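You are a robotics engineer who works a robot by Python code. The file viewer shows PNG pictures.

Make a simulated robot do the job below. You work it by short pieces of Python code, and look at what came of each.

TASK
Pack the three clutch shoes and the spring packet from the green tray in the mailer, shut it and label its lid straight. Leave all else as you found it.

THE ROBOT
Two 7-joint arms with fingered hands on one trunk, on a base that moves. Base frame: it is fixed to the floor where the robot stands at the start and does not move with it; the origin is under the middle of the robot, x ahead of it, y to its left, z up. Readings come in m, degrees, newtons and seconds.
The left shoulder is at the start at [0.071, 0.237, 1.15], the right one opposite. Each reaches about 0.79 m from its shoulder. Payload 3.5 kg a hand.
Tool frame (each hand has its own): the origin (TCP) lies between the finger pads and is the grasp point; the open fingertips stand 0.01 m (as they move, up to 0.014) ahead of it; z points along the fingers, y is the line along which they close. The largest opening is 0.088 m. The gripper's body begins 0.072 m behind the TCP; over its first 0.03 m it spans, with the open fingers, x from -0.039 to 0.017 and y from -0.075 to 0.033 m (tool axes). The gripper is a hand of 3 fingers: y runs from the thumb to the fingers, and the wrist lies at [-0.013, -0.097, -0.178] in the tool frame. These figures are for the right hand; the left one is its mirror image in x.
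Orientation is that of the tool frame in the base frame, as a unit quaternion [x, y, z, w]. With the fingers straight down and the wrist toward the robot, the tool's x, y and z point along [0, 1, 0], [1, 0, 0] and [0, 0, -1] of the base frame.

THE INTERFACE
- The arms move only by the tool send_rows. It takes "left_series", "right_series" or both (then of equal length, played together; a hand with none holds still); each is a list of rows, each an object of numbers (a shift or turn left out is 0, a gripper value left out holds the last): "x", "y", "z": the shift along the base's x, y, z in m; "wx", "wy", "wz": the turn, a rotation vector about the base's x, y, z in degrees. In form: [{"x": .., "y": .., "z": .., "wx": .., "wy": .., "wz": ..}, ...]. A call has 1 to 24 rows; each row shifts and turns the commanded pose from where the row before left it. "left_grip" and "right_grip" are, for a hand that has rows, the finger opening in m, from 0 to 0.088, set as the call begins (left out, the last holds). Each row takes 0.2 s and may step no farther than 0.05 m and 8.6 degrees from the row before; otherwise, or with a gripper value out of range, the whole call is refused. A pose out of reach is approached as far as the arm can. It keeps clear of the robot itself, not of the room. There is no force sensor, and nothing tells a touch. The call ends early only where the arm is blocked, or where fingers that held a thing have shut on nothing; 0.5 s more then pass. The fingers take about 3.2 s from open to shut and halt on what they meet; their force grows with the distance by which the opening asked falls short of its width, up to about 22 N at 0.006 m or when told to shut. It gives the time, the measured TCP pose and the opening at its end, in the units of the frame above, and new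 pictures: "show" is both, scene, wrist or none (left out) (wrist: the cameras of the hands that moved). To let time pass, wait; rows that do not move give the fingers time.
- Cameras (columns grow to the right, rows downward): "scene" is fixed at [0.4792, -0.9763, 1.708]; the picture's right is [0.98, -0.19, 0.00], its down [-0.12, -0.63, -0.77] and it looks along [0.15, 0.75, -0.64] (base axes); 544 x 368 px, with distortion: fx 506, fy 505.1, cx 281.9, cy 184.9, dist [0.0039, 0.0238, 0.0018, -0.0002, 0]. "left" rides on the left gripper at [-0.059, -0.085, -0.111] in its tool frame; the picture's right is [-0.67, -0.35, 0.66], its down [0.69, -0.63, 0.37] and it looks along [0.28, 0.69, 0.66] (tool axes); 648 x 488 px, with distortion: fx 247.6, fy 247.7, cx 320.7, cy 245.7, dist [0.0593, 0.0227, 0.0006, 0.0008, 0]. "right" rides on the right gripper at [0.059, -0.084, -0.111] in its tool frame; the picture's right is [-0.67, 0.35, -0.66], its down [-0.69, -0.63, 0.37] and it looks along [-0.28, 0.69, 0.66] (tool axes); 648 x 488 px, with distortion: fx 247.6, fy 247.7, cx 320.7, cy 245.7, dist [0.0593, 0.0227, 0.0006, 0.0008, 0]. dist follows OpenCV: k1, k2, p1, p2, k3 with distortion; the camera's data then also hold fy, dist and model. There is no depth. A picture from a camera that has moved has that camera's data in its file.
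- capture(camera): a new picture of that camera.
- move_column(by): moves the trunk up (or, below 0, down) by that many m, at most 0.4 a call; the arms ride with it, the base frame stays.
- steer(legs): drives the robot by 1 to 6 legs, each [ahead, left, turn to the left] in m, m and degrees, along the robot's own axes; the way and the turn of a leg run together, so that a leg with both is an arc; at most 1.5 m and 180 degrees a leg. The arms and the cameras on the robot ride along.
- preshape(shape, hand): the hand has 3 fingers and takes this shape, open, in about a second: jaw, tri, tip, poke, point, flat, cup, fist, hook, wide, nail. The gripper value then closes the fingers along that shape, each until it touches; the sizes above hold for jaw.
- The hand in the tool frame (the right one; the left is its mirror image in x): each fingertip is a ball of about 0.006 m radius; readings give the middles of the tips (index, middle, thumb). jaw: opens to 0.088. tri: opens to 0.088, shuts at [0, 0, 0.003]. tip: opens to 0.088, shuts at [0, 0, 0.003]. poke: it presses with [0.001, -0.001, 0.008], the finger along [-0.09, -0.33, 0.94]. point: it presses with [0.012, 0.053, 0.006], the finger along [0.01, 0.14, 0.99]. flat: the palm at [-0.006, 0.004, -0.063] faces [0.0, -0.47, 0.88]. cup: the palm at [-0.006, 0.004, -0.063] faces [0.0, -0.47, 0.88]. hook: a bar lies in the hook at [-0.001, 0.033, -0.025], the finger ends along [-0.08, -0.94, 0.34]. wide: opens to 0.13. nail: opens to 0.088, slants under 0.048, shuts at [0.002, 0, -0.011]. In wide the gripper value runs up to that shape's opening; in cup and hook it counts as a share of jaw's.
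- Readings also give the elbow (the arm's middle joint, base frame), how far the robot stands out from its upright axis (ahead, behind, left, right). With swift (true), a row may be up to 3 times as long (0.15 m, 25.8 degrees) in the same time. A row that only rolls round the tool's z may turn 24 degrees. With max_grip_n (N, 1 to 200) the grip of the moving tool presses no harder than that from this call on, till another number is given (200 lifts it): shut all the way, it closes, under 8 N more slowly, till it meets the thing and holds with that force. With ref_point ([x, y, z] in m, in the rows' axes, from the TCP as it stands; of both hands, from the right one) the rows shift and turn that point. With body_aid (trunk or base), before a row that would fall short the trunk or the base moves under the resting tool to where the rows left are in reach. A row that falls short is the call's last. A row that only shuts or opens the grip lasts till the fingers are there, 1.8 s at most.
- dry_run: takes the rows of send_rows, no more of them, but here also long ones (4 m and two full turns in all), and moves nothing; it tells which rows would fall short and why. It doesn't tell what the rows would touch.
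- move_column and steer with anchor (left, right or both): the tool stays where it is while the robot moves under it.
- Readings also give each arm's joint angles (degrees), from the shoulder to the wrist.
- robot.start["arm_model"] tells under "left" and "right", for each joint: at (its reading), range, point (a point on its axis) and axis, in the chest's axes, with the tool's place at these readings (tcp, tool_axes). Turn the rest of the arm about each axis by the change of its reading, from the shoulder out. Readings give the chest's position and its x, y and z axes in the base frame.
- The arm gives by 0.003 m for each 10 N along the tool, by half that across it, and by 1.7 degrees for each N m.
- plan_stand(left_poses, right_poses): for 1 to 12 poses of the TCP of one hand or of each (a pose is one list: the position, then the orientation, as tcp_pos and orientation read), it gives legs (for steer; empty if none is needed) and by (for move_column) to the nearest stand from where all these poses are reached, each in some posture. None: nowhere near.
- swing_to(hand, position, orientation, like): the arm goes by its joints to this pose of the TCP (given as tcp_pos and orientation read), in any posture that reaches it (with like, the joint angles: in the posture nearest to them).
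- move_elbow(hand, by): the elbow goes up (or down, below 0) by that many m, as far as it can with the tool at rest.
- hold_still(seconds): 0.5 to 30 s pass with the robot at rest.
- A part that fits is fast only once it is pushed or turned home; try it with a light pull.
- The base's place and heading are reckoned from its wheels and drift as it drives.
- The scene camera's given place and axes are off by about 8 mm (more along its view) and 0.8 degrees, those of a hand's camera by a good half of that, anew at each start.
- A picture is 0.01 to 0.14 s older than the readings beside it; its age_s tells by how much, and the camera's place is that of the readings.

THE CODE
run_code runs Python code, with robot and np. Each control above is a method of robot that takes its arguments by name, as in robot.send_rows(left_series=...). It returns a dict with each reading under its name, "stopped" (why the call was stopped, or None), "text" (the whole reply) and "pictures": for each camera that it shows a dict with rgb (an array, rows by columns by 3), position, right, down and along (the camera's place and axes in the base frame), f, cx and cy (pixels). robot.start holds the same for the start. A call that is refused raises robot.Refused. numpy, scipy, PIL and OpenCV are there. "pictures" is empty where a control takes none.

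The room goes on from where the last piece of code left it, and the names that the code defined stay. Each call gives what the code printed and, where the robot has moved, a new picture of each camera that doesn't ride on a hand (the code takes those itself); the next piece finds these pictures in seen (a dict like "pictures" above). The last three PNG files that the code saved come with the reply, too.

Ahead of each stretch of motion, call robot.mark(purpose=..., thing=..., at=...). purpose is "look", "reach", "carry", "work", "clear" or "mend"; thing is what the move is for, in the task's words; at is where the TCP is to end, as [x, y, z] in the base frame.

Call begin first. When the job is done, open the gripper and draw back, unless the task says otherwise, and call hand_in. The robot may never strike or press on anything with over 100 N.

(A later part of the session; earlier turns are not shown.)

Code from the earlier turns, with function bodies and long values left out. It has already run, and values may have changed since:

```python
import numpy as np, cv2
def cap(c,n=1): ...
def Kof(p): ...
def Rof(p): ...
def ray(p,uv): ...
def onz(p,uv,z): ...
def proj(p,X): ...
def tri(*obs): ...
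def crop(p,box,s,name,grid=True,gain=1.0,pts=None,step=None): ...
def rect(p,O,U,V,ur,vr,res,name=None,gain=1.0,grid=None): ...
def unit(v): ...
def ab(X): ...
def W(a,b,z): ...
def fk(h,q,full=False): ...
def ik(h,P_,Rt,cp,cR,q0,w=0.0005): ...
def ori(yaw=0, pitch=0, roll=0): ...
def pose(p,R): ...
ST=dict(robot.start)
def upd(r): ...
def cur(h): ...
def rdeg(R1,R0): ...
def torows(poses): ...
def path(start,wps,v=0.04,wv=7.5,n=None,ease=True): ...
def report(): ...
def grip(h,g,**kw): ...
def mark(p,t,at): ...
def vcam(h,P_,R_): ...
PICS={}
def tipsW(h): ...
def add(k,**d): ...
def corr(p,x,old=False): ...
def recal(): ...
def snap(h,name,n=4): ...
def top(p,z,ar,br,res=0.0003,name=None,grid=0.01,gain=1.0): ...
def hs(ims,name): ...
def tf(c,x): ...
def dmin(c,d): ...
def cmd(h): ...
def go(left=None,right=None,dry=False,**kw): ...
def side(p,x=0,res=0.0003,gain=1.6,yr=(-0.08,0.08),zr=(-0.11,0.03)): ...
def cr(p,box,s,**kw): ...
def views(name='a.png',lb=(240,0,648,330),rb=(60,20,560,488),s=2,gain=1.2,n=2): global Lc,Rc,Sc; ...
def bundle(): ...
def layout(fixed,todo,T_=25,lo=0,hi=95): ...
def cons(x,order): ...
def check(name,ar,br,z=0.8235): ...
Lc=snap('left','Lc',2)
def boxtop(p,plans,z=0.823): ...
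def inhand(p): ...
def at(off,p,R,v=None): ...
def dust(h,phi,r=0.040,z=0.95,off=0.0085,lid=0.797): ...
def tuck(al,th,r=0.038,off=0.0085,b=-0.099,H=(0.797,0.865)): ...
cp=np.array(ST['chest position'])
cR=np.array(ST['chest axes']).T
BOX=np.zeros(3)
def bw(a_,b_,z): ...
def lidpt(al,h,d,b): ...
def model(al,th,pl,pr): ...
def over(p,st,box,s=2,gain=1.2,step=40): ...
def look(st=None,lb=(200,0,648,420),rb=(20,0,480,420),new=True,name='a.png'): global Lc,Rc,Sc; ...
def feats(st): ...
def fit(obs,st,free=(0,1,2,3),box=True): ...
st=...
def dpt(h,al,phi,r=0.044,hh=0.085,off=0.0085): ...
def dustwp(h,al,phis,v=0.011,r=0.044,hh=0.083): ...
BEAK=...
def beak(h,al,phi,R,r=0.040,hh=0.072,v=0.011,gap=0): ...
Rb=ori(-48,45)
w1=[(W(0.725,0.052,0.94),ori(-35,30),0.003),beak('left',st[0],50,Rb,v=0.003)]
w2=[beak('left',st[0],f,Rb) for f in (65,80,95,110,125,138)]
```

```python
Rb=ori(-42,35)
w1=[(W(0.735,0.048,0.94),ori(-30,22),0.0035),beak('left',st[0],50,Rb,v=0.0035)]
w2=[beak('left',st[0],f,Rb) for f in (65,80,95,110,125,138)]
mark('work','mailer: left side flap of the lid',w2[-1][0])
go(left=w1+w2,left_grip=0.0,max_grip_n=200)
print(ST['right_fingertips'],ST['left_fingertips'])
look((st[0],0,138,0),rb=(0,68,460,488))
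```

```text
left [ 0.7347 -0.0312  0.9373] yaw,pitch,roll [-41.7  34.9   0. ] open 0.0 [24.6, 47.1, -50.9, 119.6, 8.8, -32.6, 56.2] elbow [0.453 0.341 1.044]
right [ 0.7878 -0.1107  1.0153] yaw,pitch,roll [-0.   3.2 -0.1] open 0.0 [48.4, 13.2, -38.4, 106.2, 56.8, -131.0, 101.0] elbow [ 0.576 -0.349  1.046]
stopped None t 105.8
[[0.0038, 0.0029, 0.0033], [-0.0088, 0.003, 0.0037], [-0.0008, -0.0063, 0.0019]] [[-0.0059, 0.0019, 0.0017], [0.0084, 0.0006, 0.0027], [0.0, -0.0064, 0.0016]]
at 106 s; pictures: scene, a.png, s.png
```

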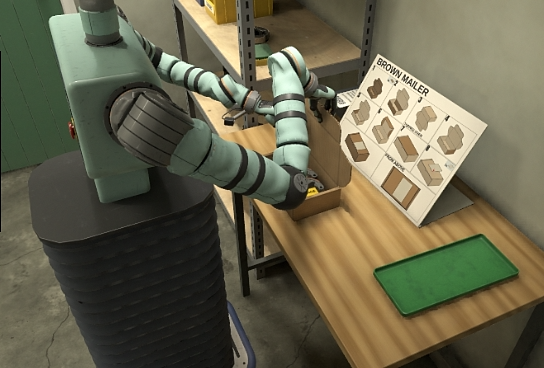

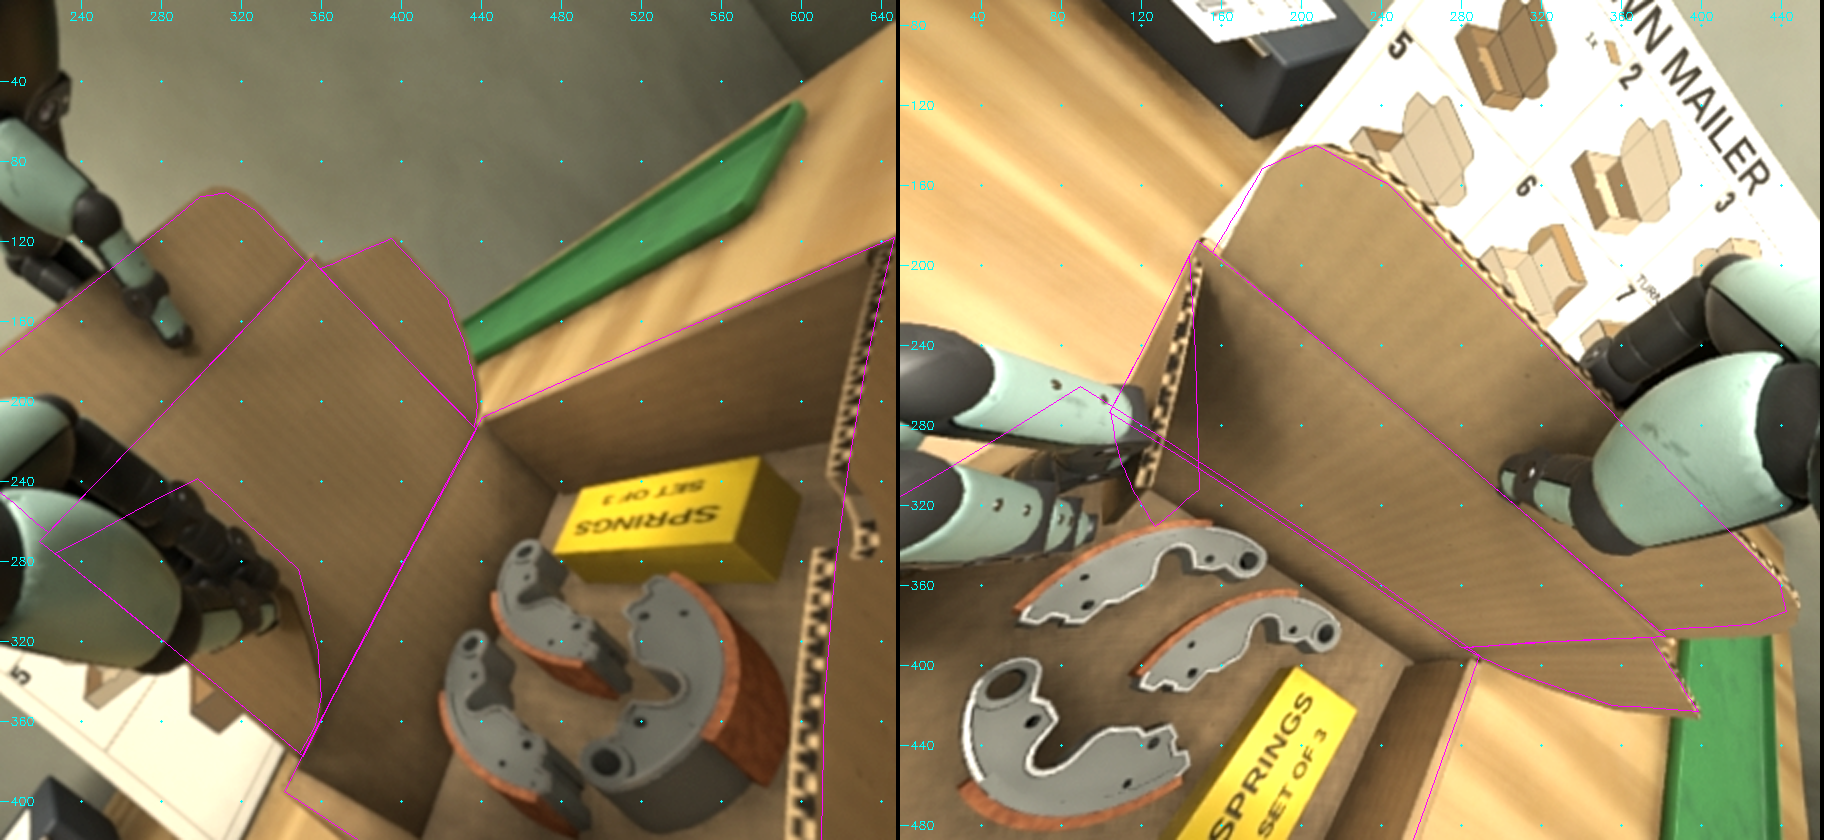

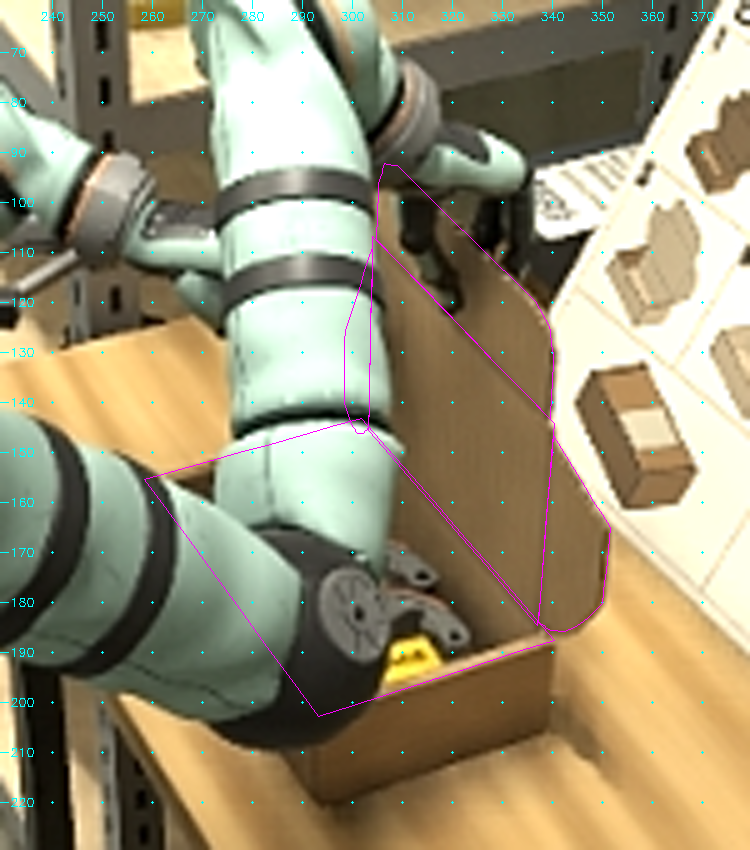

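```python
fit([(Rc,'dL',(122,312))],(st[0],0,128,0),free=(2,),box=False)
go(left=[beak('left',st[0],147,Rb,r=0.039)])
look((st[0],0,138,0),rb=(0,68,460,488))
```

```text
box shift [-0.0085 -0.0104] turn 1.1 lid,tuck,L,R [  0.4   0.  127.9   0. ] res [3.3]
left [ 0.7373 -0.0369  0.9376] yaw,pitch,roll [-41.8  34.9  -0.1] open 0.0 [25.2, 46.2, -51.2, 119.0, 9.0, -33.0, 56.1] elbow [0.46  0.335 1.041]
right [ 0.7879 -0.1108  1.0152] yaw,pitch,roll [-0.   3.2 -0.1] open 0.0 [48.5, 13.2, -38.4, 106.2, 56.8, -131.0, 101.0] elbow [ 0.576 -0.349  1.046]
stopped None t 106.5
at 107 s; pictures: scene, a.png, s.png
```

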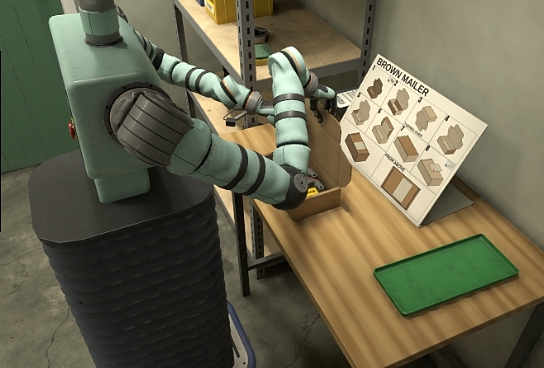

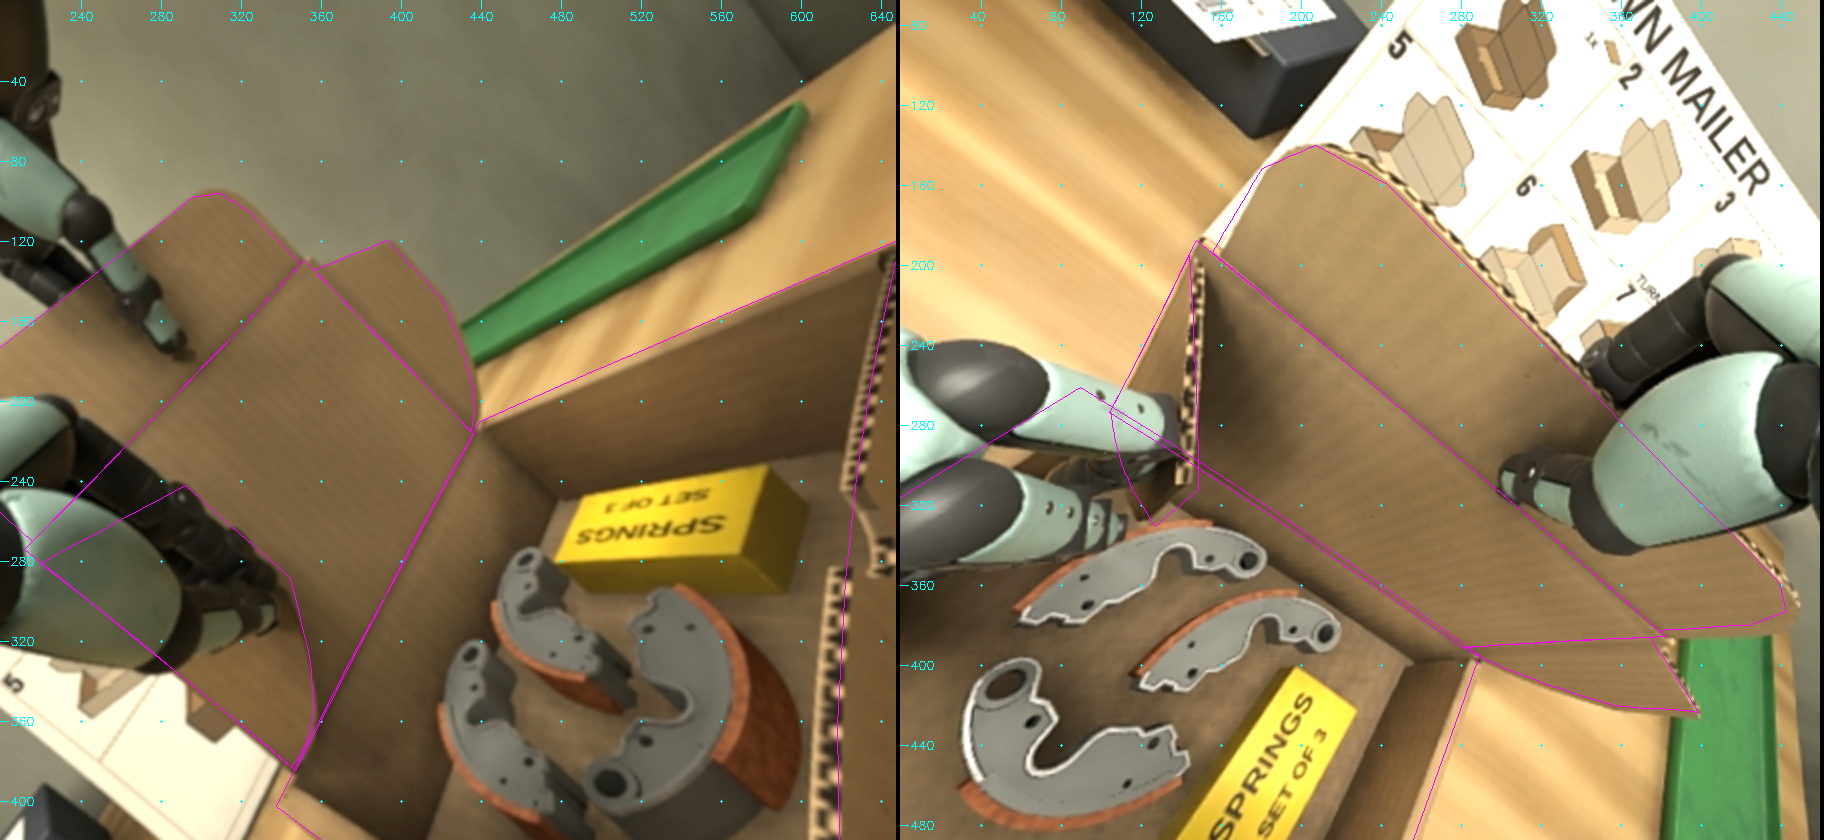

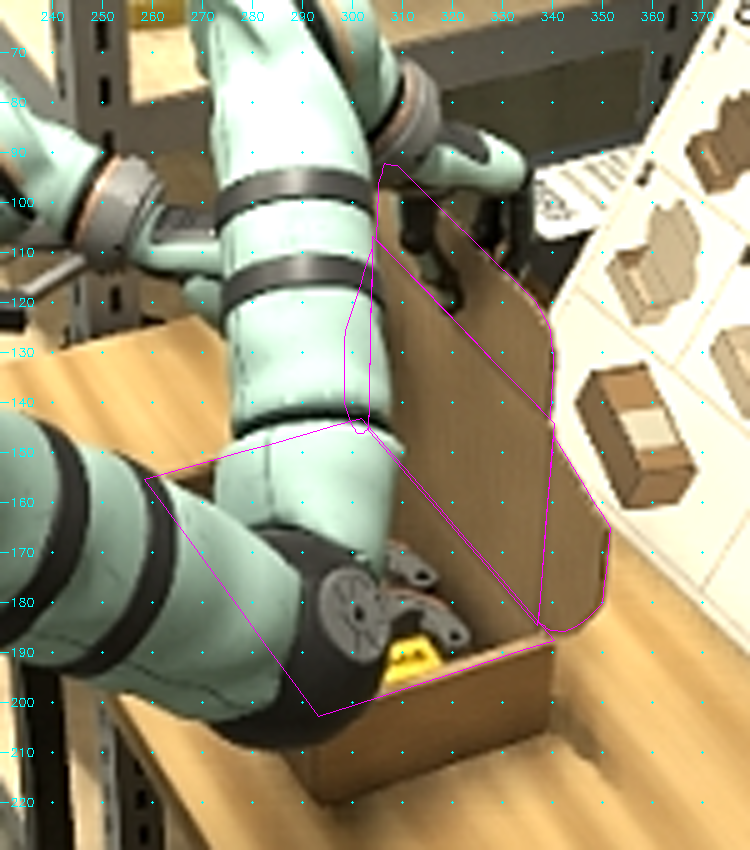

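```python
PICS['L17']=Lc
wl=[beak('left',st[0],f,Rb,v=0.018) for f in (125,100,72)]
mark('clear','mailer: left side flap of the lid',wl[-1][0])
go(left=wl)
look((st[0],0,85,0),rb=(0,68,460,488))
```

```text
left [0.7475 0.0214 0.9361] yaw,pitch,roll [-41.8  34.8  -0. ] open 0.0 [23.4, 55.8, -48.7, 117.8, 9.9, -22.0, 54.6] elbow [0.444 0.372 1.073]
right [ 0.7878 -0.1107  1.0152] yaw,pitch,roll [0.  3.2 0. ] open 0.0 [48.4, 13.2, -38.4, 106.3, 56.8, -131.0, 101.0] elbow [ 0.576 -0.349  1.046]
stopped None t 108.7
at 109 s; pictures: scene, a.png, s.png
```

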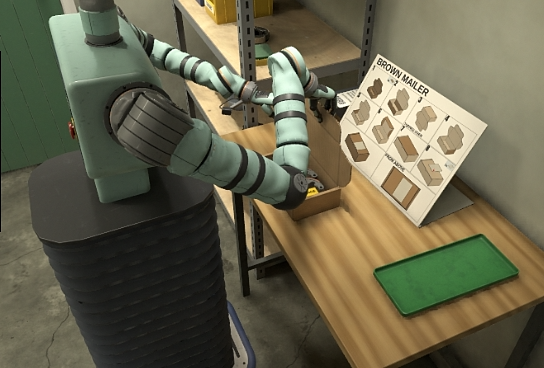

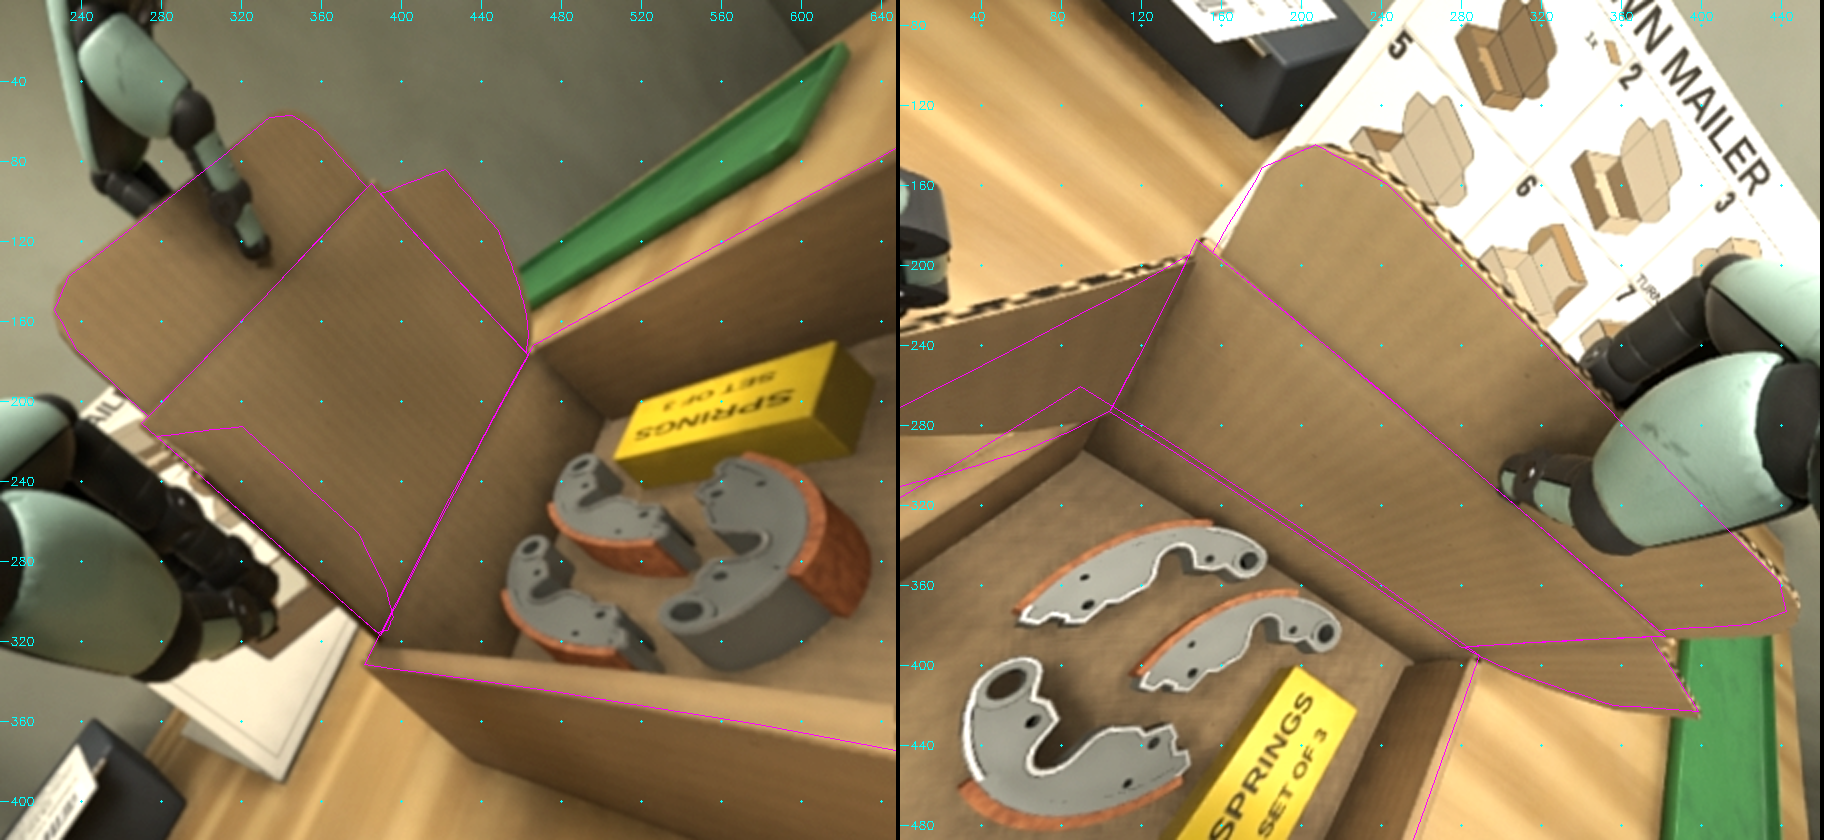

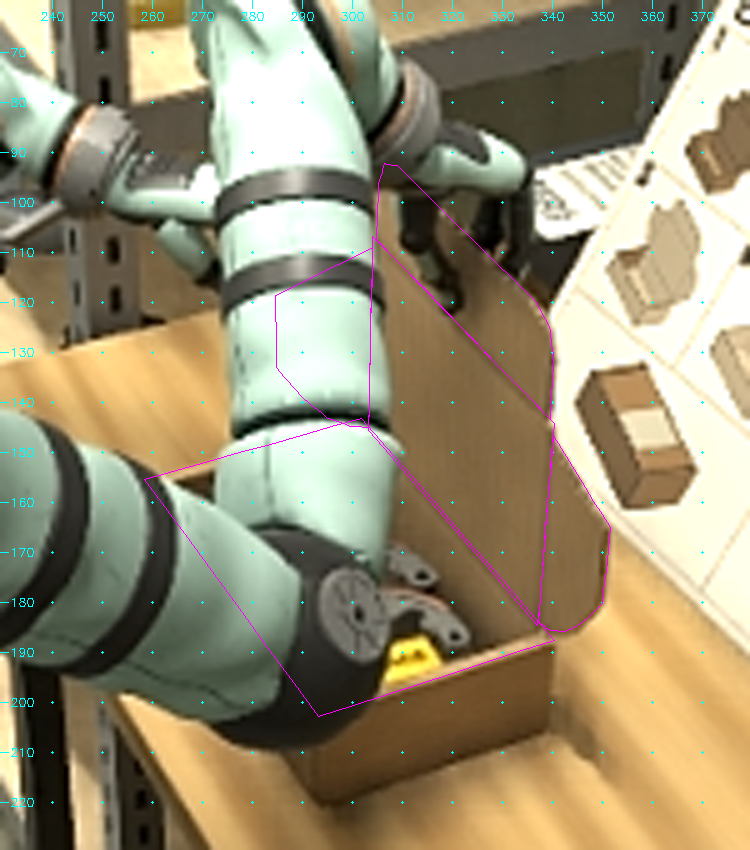

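```python
st=(st[0],0,68,0);yb=np.degrees(BOX[2])
PR,RR=cmd('right')
pinL=lidpt(st[0],0.153,-0.001,-0.099);print(ab(pinL),ab(PR))
wr1=[(PR+[0,0,0.007],RR,0.003),(lidpt(0.4,0.156,0,-0.16),ori(yb,3),0.03),(lidpt(0.4,0.158,0,-0.232),ori(yb+8,5),0.03)]
wl1=[(W(0.755,0.035,0.975),ori(-25,22)),(lidpt(0.4,0.158,0,0.035),ori(yb,3))]
wr2=[(W(0.812,-0.275,0.995),ori(40,18)),(W(0.82,-0.265,0.955),ori(72,30)),beak('right',0.4,-8,ori(85,35),hh=0.08)]
wl2=[(lidpt(0.4,0.158,-0.001,0.0),ori(yb,3)),(pinL,ori(yb,3))]
go(left=wl1+wl2,right=wr1+wr2,dry=True)
def rflap(f,al=0.4,**k): return beak('right',al,f,ori(85-0.3*f,35),**k)
go(right=wr1+wr2+[rflap(f,hh=0.08) for f in (30,60,100)],dry=True)
def tpt(al,th,r,off=0,b=-0.099):
    t=np.radians(th);return lidpt(al,0.129+r*np.cos(t)+off*np.sin(t),r*np.sin(t)-off*np.cos(t),b)
go(left=wl1+wl2+[(tpt(0,25,0.023),ori(yb,45)),(tpt(0,58,0.023),ori(yb,80)),(tpt(25,35,0.023),ori(yb,70))],right=wr1+wr2+[rflap(f,hh=0.08) for f in (30,60,100)],dry=True);
for P_,R_ in [(tpt(0,58,0.023),ori(yb,80)),(tpt(25,35,0.023),ori(yb,70))]:
    q,e,el=ik('left',P_,R_,cp,cR,np.array([30,20,-70,110,-20,-100,120.]));print(q.round(0),e,ab(el))
print([ab(w[0]) for w in wr2])
```

```text
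[ 0.7889 -0.1082  1.018 ] [ 0.7877 -0.11    1.0108]
20 rows; every row is in reach
left fingertips at the last pose, as now bent (base frame): [[0.795, 0.067, 1.015], [0.792, 0.081, 1.016], [0.786, 0.071, 1.016]]
right fingertips at the last pose, as now bent (base frame): [[0.838, -0.048, 0.944], [0.851, -0.046, 0.944], [0.843, -0.055, 0.94]]
28 rows; every row is in reach
right fingertips at the last pose, as now bent (base frame): [[0.774, -0.043, 0.944], [0.786, -0.048, 0.944], [0.775, -0.051, 0.939]]
28 rows; every row is in reach
left fingertips at the last pose, as now bent (base frame): [[0.725, 0.049, 0.992], [0.721, 0.063, 0.994], [0.72, 0.054, 0.986]]
right fingertips at the last pose, as now bent (base frame): [[0.774, -0.043, 0.944], [0.786, -0.048, 0.944], [0.775, -0.051, 0.939]]
[  40.   15.  -79.   90.  -45. -108.  134.] 2.3330008341324245e-07 [0.5266 0.1763 1.0043]
[  34.   16.  -80.  103.  -39. -110.  125.] 3.2455732475182144e-07 [0.4978 0.1854 0.9854]
[array([ 0.812, -0.275,  0.995]), array([ 0.82 , -0.265,  0.955]), array([ 0.8099, -0.2395,  0.9451])]
at 109 s; pictures: scene
```

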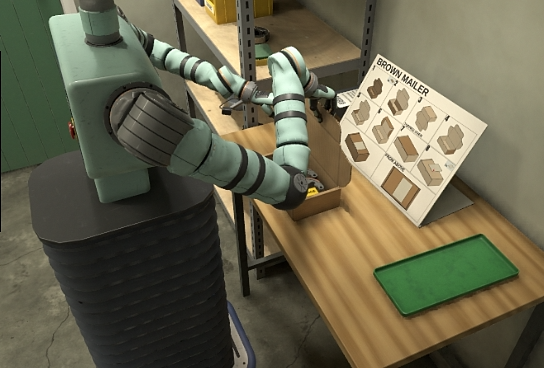

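```python
wl1=[(W(0.752,0.046,0.965),ori(-28,24)),(lidpt(0.4,0.158,0,0.035),ori(yb,3))]
mark('reach','mailer: right side flap and lid',wr2[-1][0])
go(left=wl1,right=wr1,left_grip=0.028,right_grip=0.024)
look(st,lb=(200,0,648,420),rb=(0,68,460,488))
```

```text
left [0.7869 0.0266 1.024 ] yaw,pitch,roll [1.1 3.  0. ] open 0.0283 [51.9, 41.2, -44.7, 118.1, 69.8, -117.3, 105.0] elbow [0.573 0.292 1.111]
right [ 0.7906 -0.2407  1.0231] yaw,pitch,roll [ 8.9  5.1 -0.2] open 0.0243 [37.7, 34.5, -26.3, 119.8, 63.6, -114.2, 77.8] elbow [ 0.532 -0.47   1.047]
stopped None t 111.7
at 112 s; pictures: scene, a.png, s.png
```

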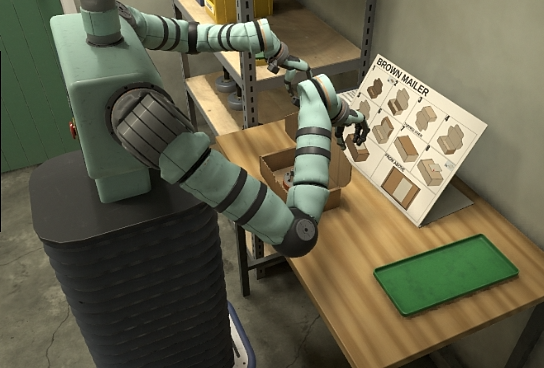

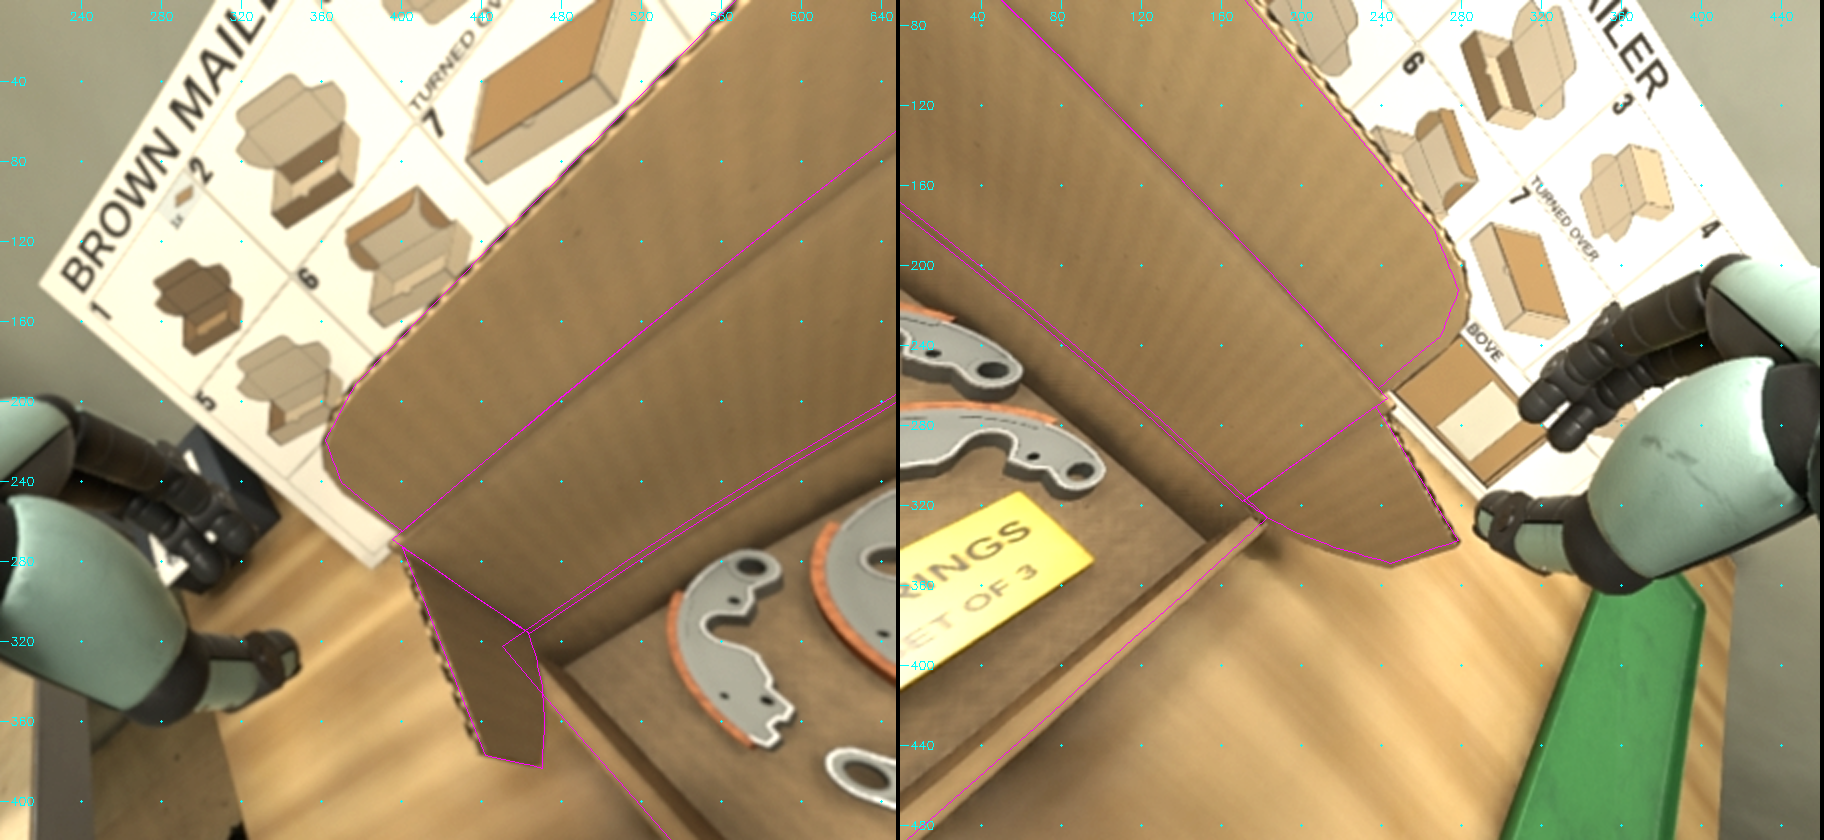

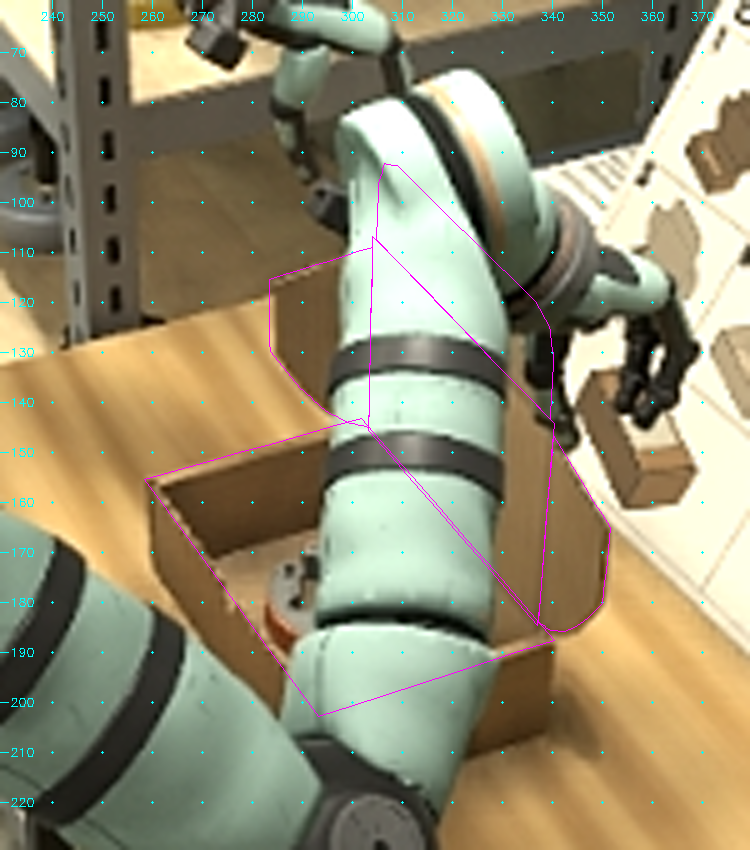

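```python
PICS['L18']=Lc
go(left=wl2,right=wr2,right_grip=0.0,wv=8.2,quiet=True)
grip('left',0.0,max_grip_n=200)
PL,RL=cmd('left')
mark('work','mailer: right side flap of the lid',rflap(110,hh=0.08)[0])
go(left=[(PL-[0,0,0.006],RL)])
print(ab(PL),ST['right_fingertips'],ST['left_fingertips'])
look(st,lb=(200,68,648,488),rb=(0,68,460,488))
```

```text
opening 0.0 [[-0.005, 0.0033, 0.0041], [0.0093, 0.0021, 0.0031], [0.0006, -0.0072, 0.0025]] None
left [ 0.7882 -0.1076  1.0171] yaw,pitch,roll [ 1.   3.3 -0. ] open 0.0 [62.0, 19.6, -53.4, 102.4, 66.4, -124.6, 115.6] elbow [0.613 0.17  1.106]
right [ 0.8093 -0.24    0.9458] yaw,pitch,roll [84.7 35.1 -0. ] open 0.0 [34.5, 32.8, -17.1, 70.8, 134.7, -87.6, -54.2] elbow [ 0.519 -0.472  1.038]
stopped None t 117.8
[ 0.7888 -0.1087  1.0183] [[0.0062, -0.0004, 0.0028], [-0.0091, 0.0008, 0.0019], [-0.0011, -0.0071, 0.0013]] [[-0.0051, 0.0017, 0.0036], [0.0066, 0.0029, 0.0023], [0.0004, -0.0074, 0.0026]]
at 118 s; pictures: scene, a.png, s.png
```

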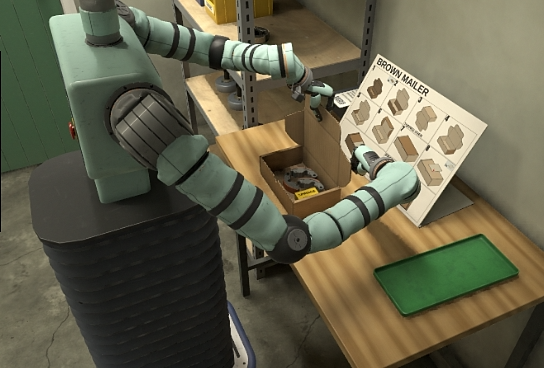

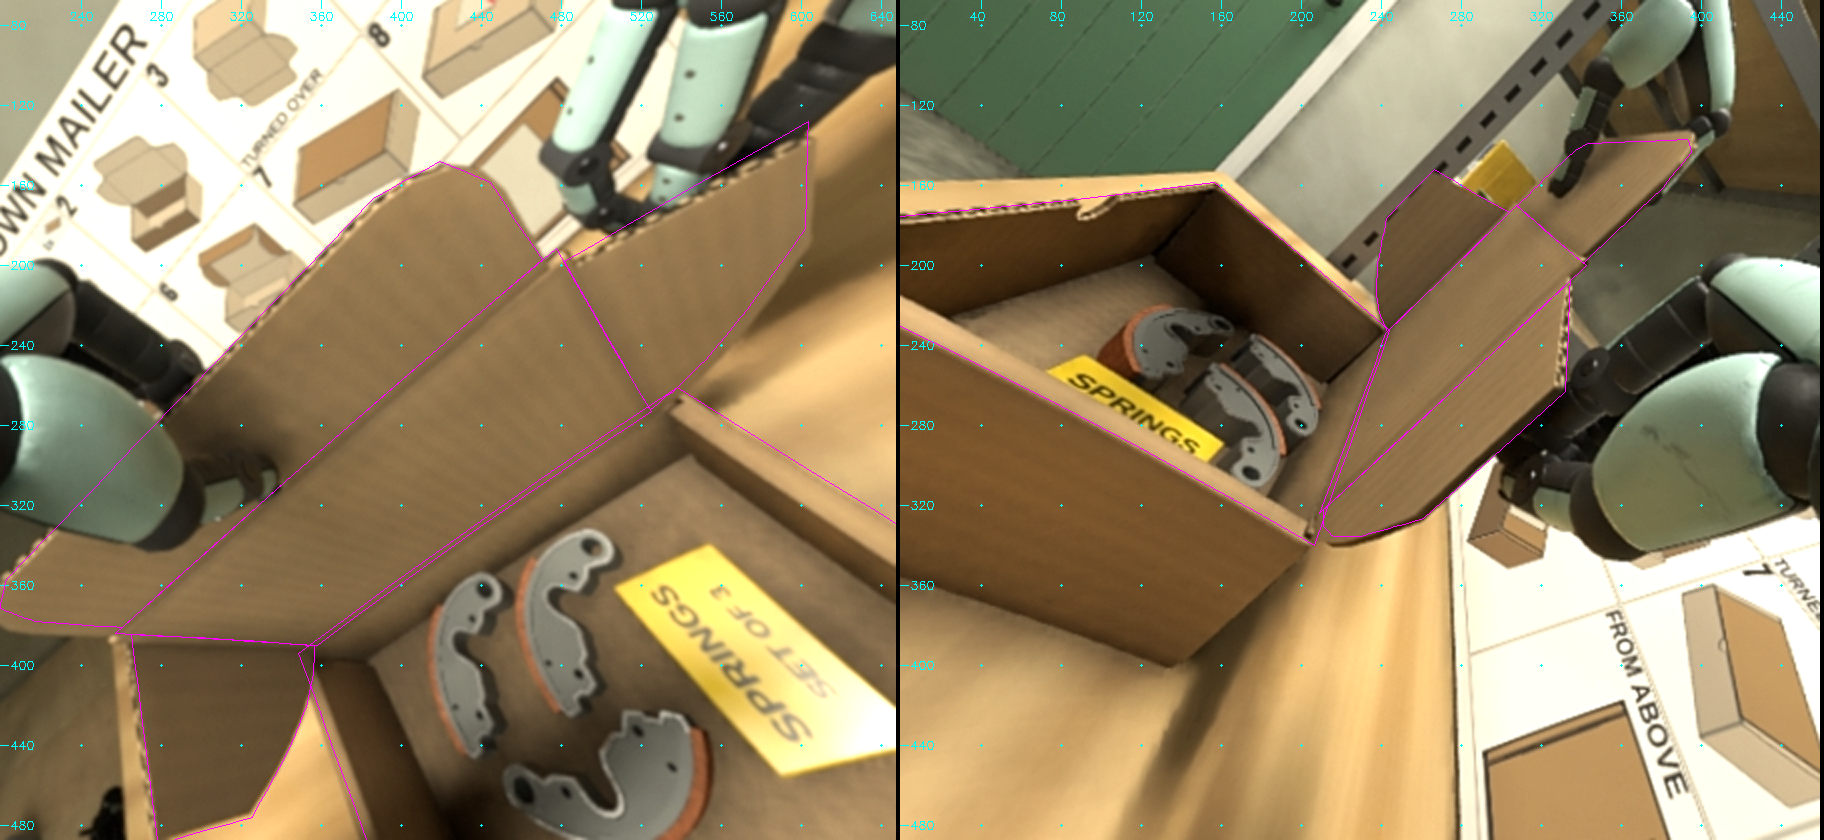

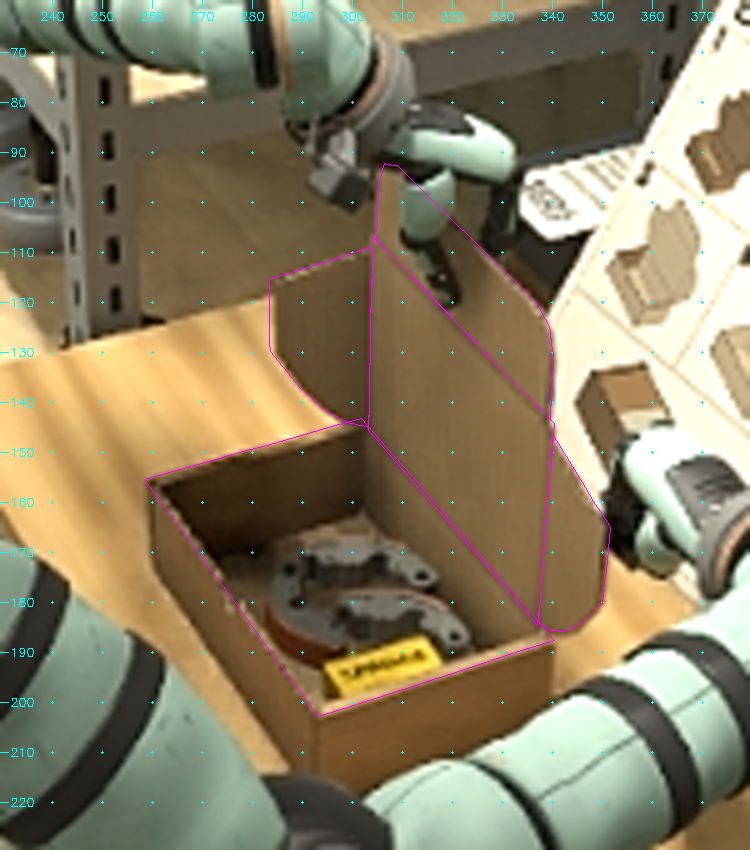

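```python
BEAK=np.array([(0.005,0.001,0.0025,.006),(0.006,0.014,-0.002,.007),(0.007,0.026,-0.019,.008),(-0.009,0.001,0.0025,.006),(-0.010,0.015,-0.002,.007),(-0.012,0.030,-0.019,.008),(0,-0.007,0.0015,.006),(0,-0.016,-0.009,.008)])
def rflap(f,al=0.4,**k): return beak('right',al,f,ori(85-0.25*min(f,92),35+min(f,92)*0.11),**k)
wr=[rflap(f,hh=0.082,r=0.04) for f in (0,15,30,45,60,75,90,105,116)]
go(right=wr,dry=True)
go(right=wr[:4])
look((0.4,0,67,45),lb=(200,68,648,488),rb=(0,68,460,488))
```

```text
11 rows; every row is in reach
right fingertips at the last pose, as now bent (base frame): [[0.764, -0.026, 0.944], [0.779, -0.029, 0.946], [0.769, -0.034, 0.941]]
left [ 0.7882 -0.108   1.017 ] yaw,pitch,roll [0.9 3.2 0. ] open 0.0 [62.0, 19.6, -53.4, 102.3, 66.4, -124.5, 115.5] elbow [0.612 0.171 1.111]
right [ 0.7738 -0.2511  0.9472] yaw,pitch,roll [73.2 39.9 -0.3] open 0.0 [19.3, 33.9, -10.9, 89.5, 126.8, -73.0, -52.7] elbow [ 0.45  -0.489  1.003]
stopped None t 119.3
at 119 s; pictures: scene, a.png, s.png
```

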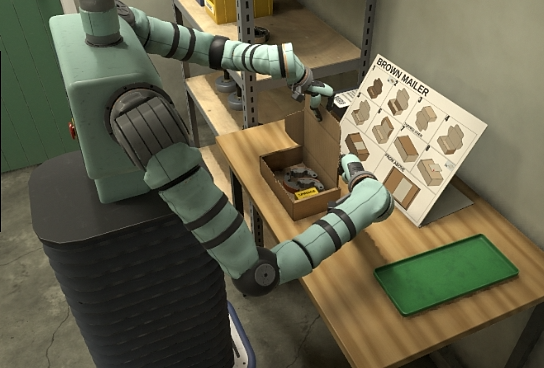

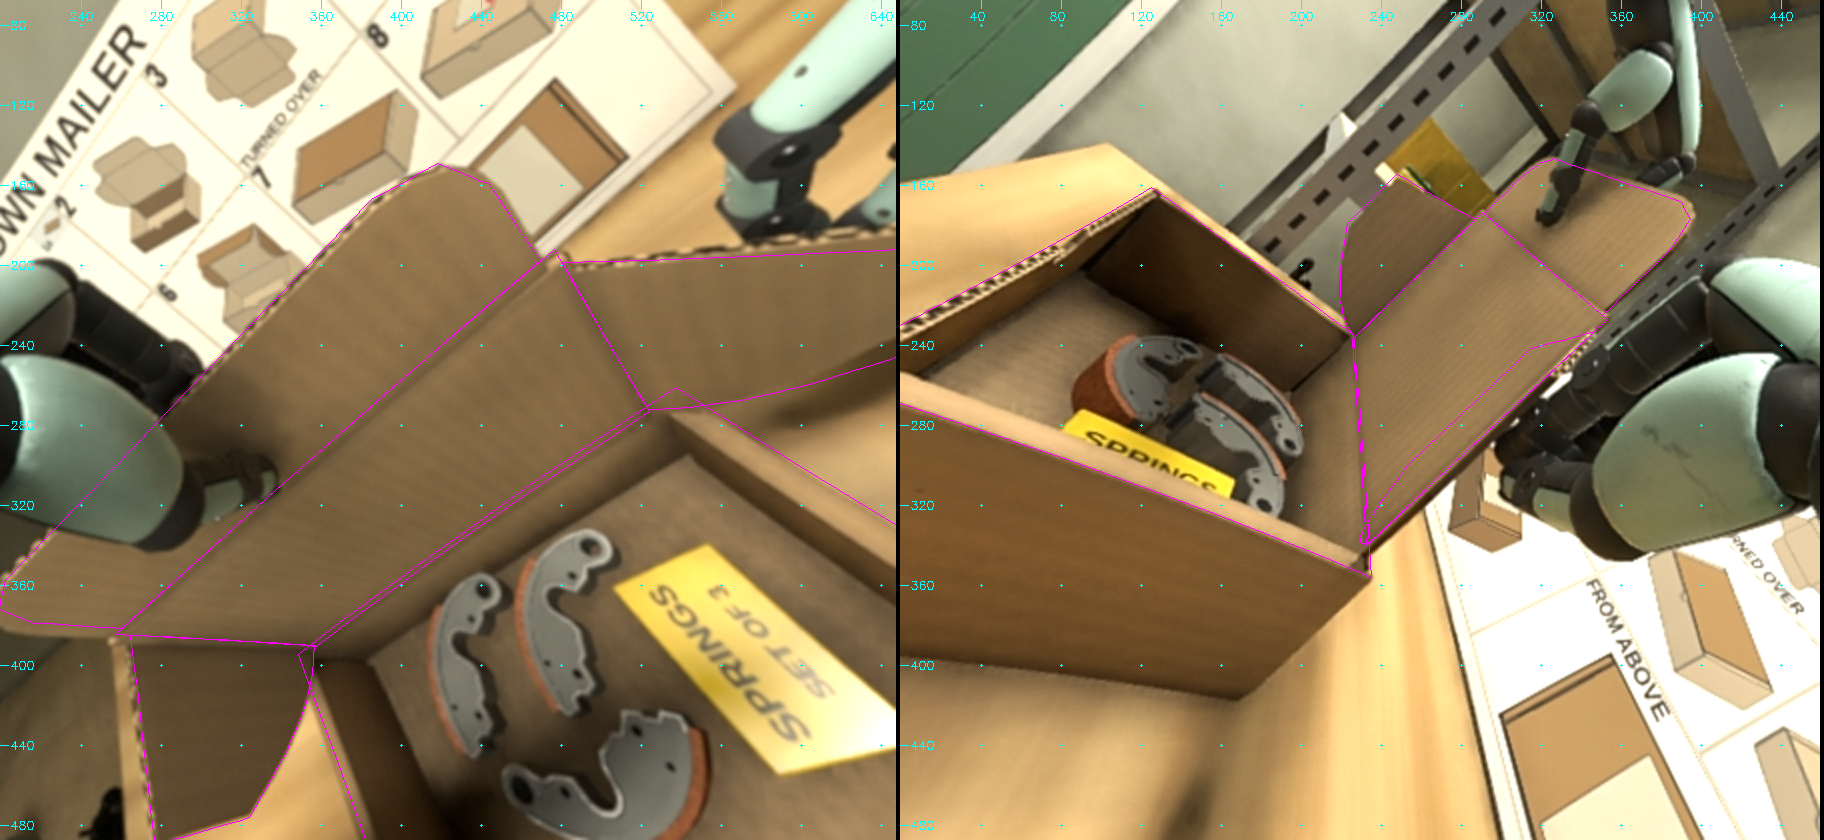

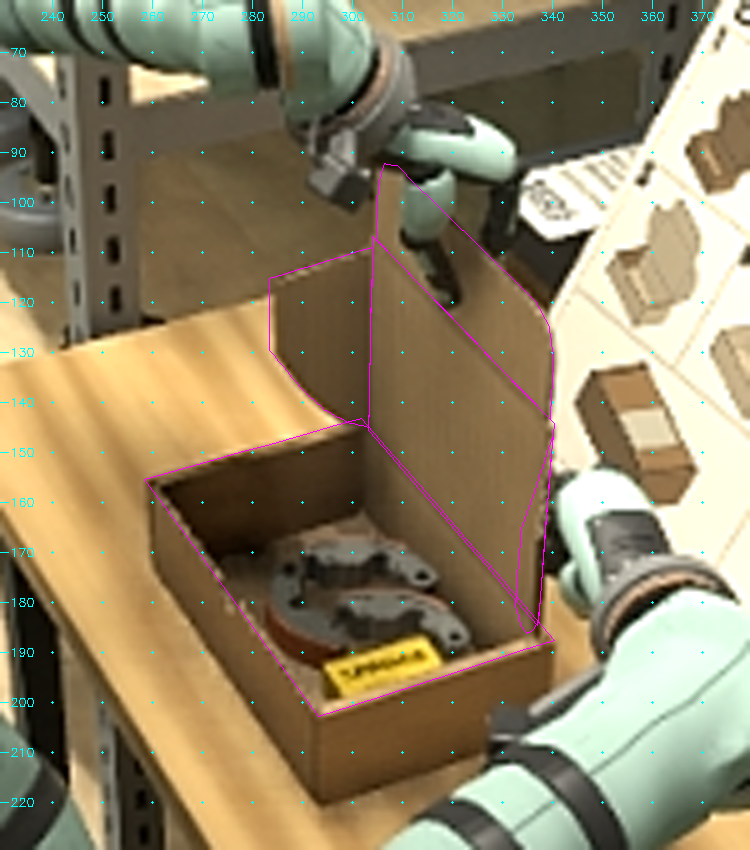

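```python
go(right=wr[4:]+[rflap(f,hh=0.082,r=0.04) for f in (105,95)])
print(ST['right_fingertips'],ST['left_fingertips'])
look((0.4,0,67,90),lb=(200,68,648,488),rb=(0,68,460,488))
```

```text
left [ 0.7881 -0.109   1.0171] yaw,pitch,roll [0.9 3.3 0. ] open 0.0 [62.0, 19.6, -53.4, 102.2, 66.3, -124.3, 115.3] elbow [0.612 0.171 1.111]
right [ 0.7512 -0.2198  0.947 ] yaw,pitch,roll [62.2 44.8  0.2] open 0.0 [8.8, 27.7, -9.7, 102.4, 112.1, -56.7, -51.4] elbow [ 0.393 -0.466  0.976]
stopped None t 122.2
[[0.0052, -0.0006, 0.0017], [-0.0107, 0.0002, 0.0017], [-0.0024, -0.0069, 0.001]] [[-0.0051, 0.0017, 0.0036], [0.0107, 0.0035, 0.0028], [0.0004, -0.0074, 0.0026]]
at 122 s; pictures: scene, a.png, s.png
```

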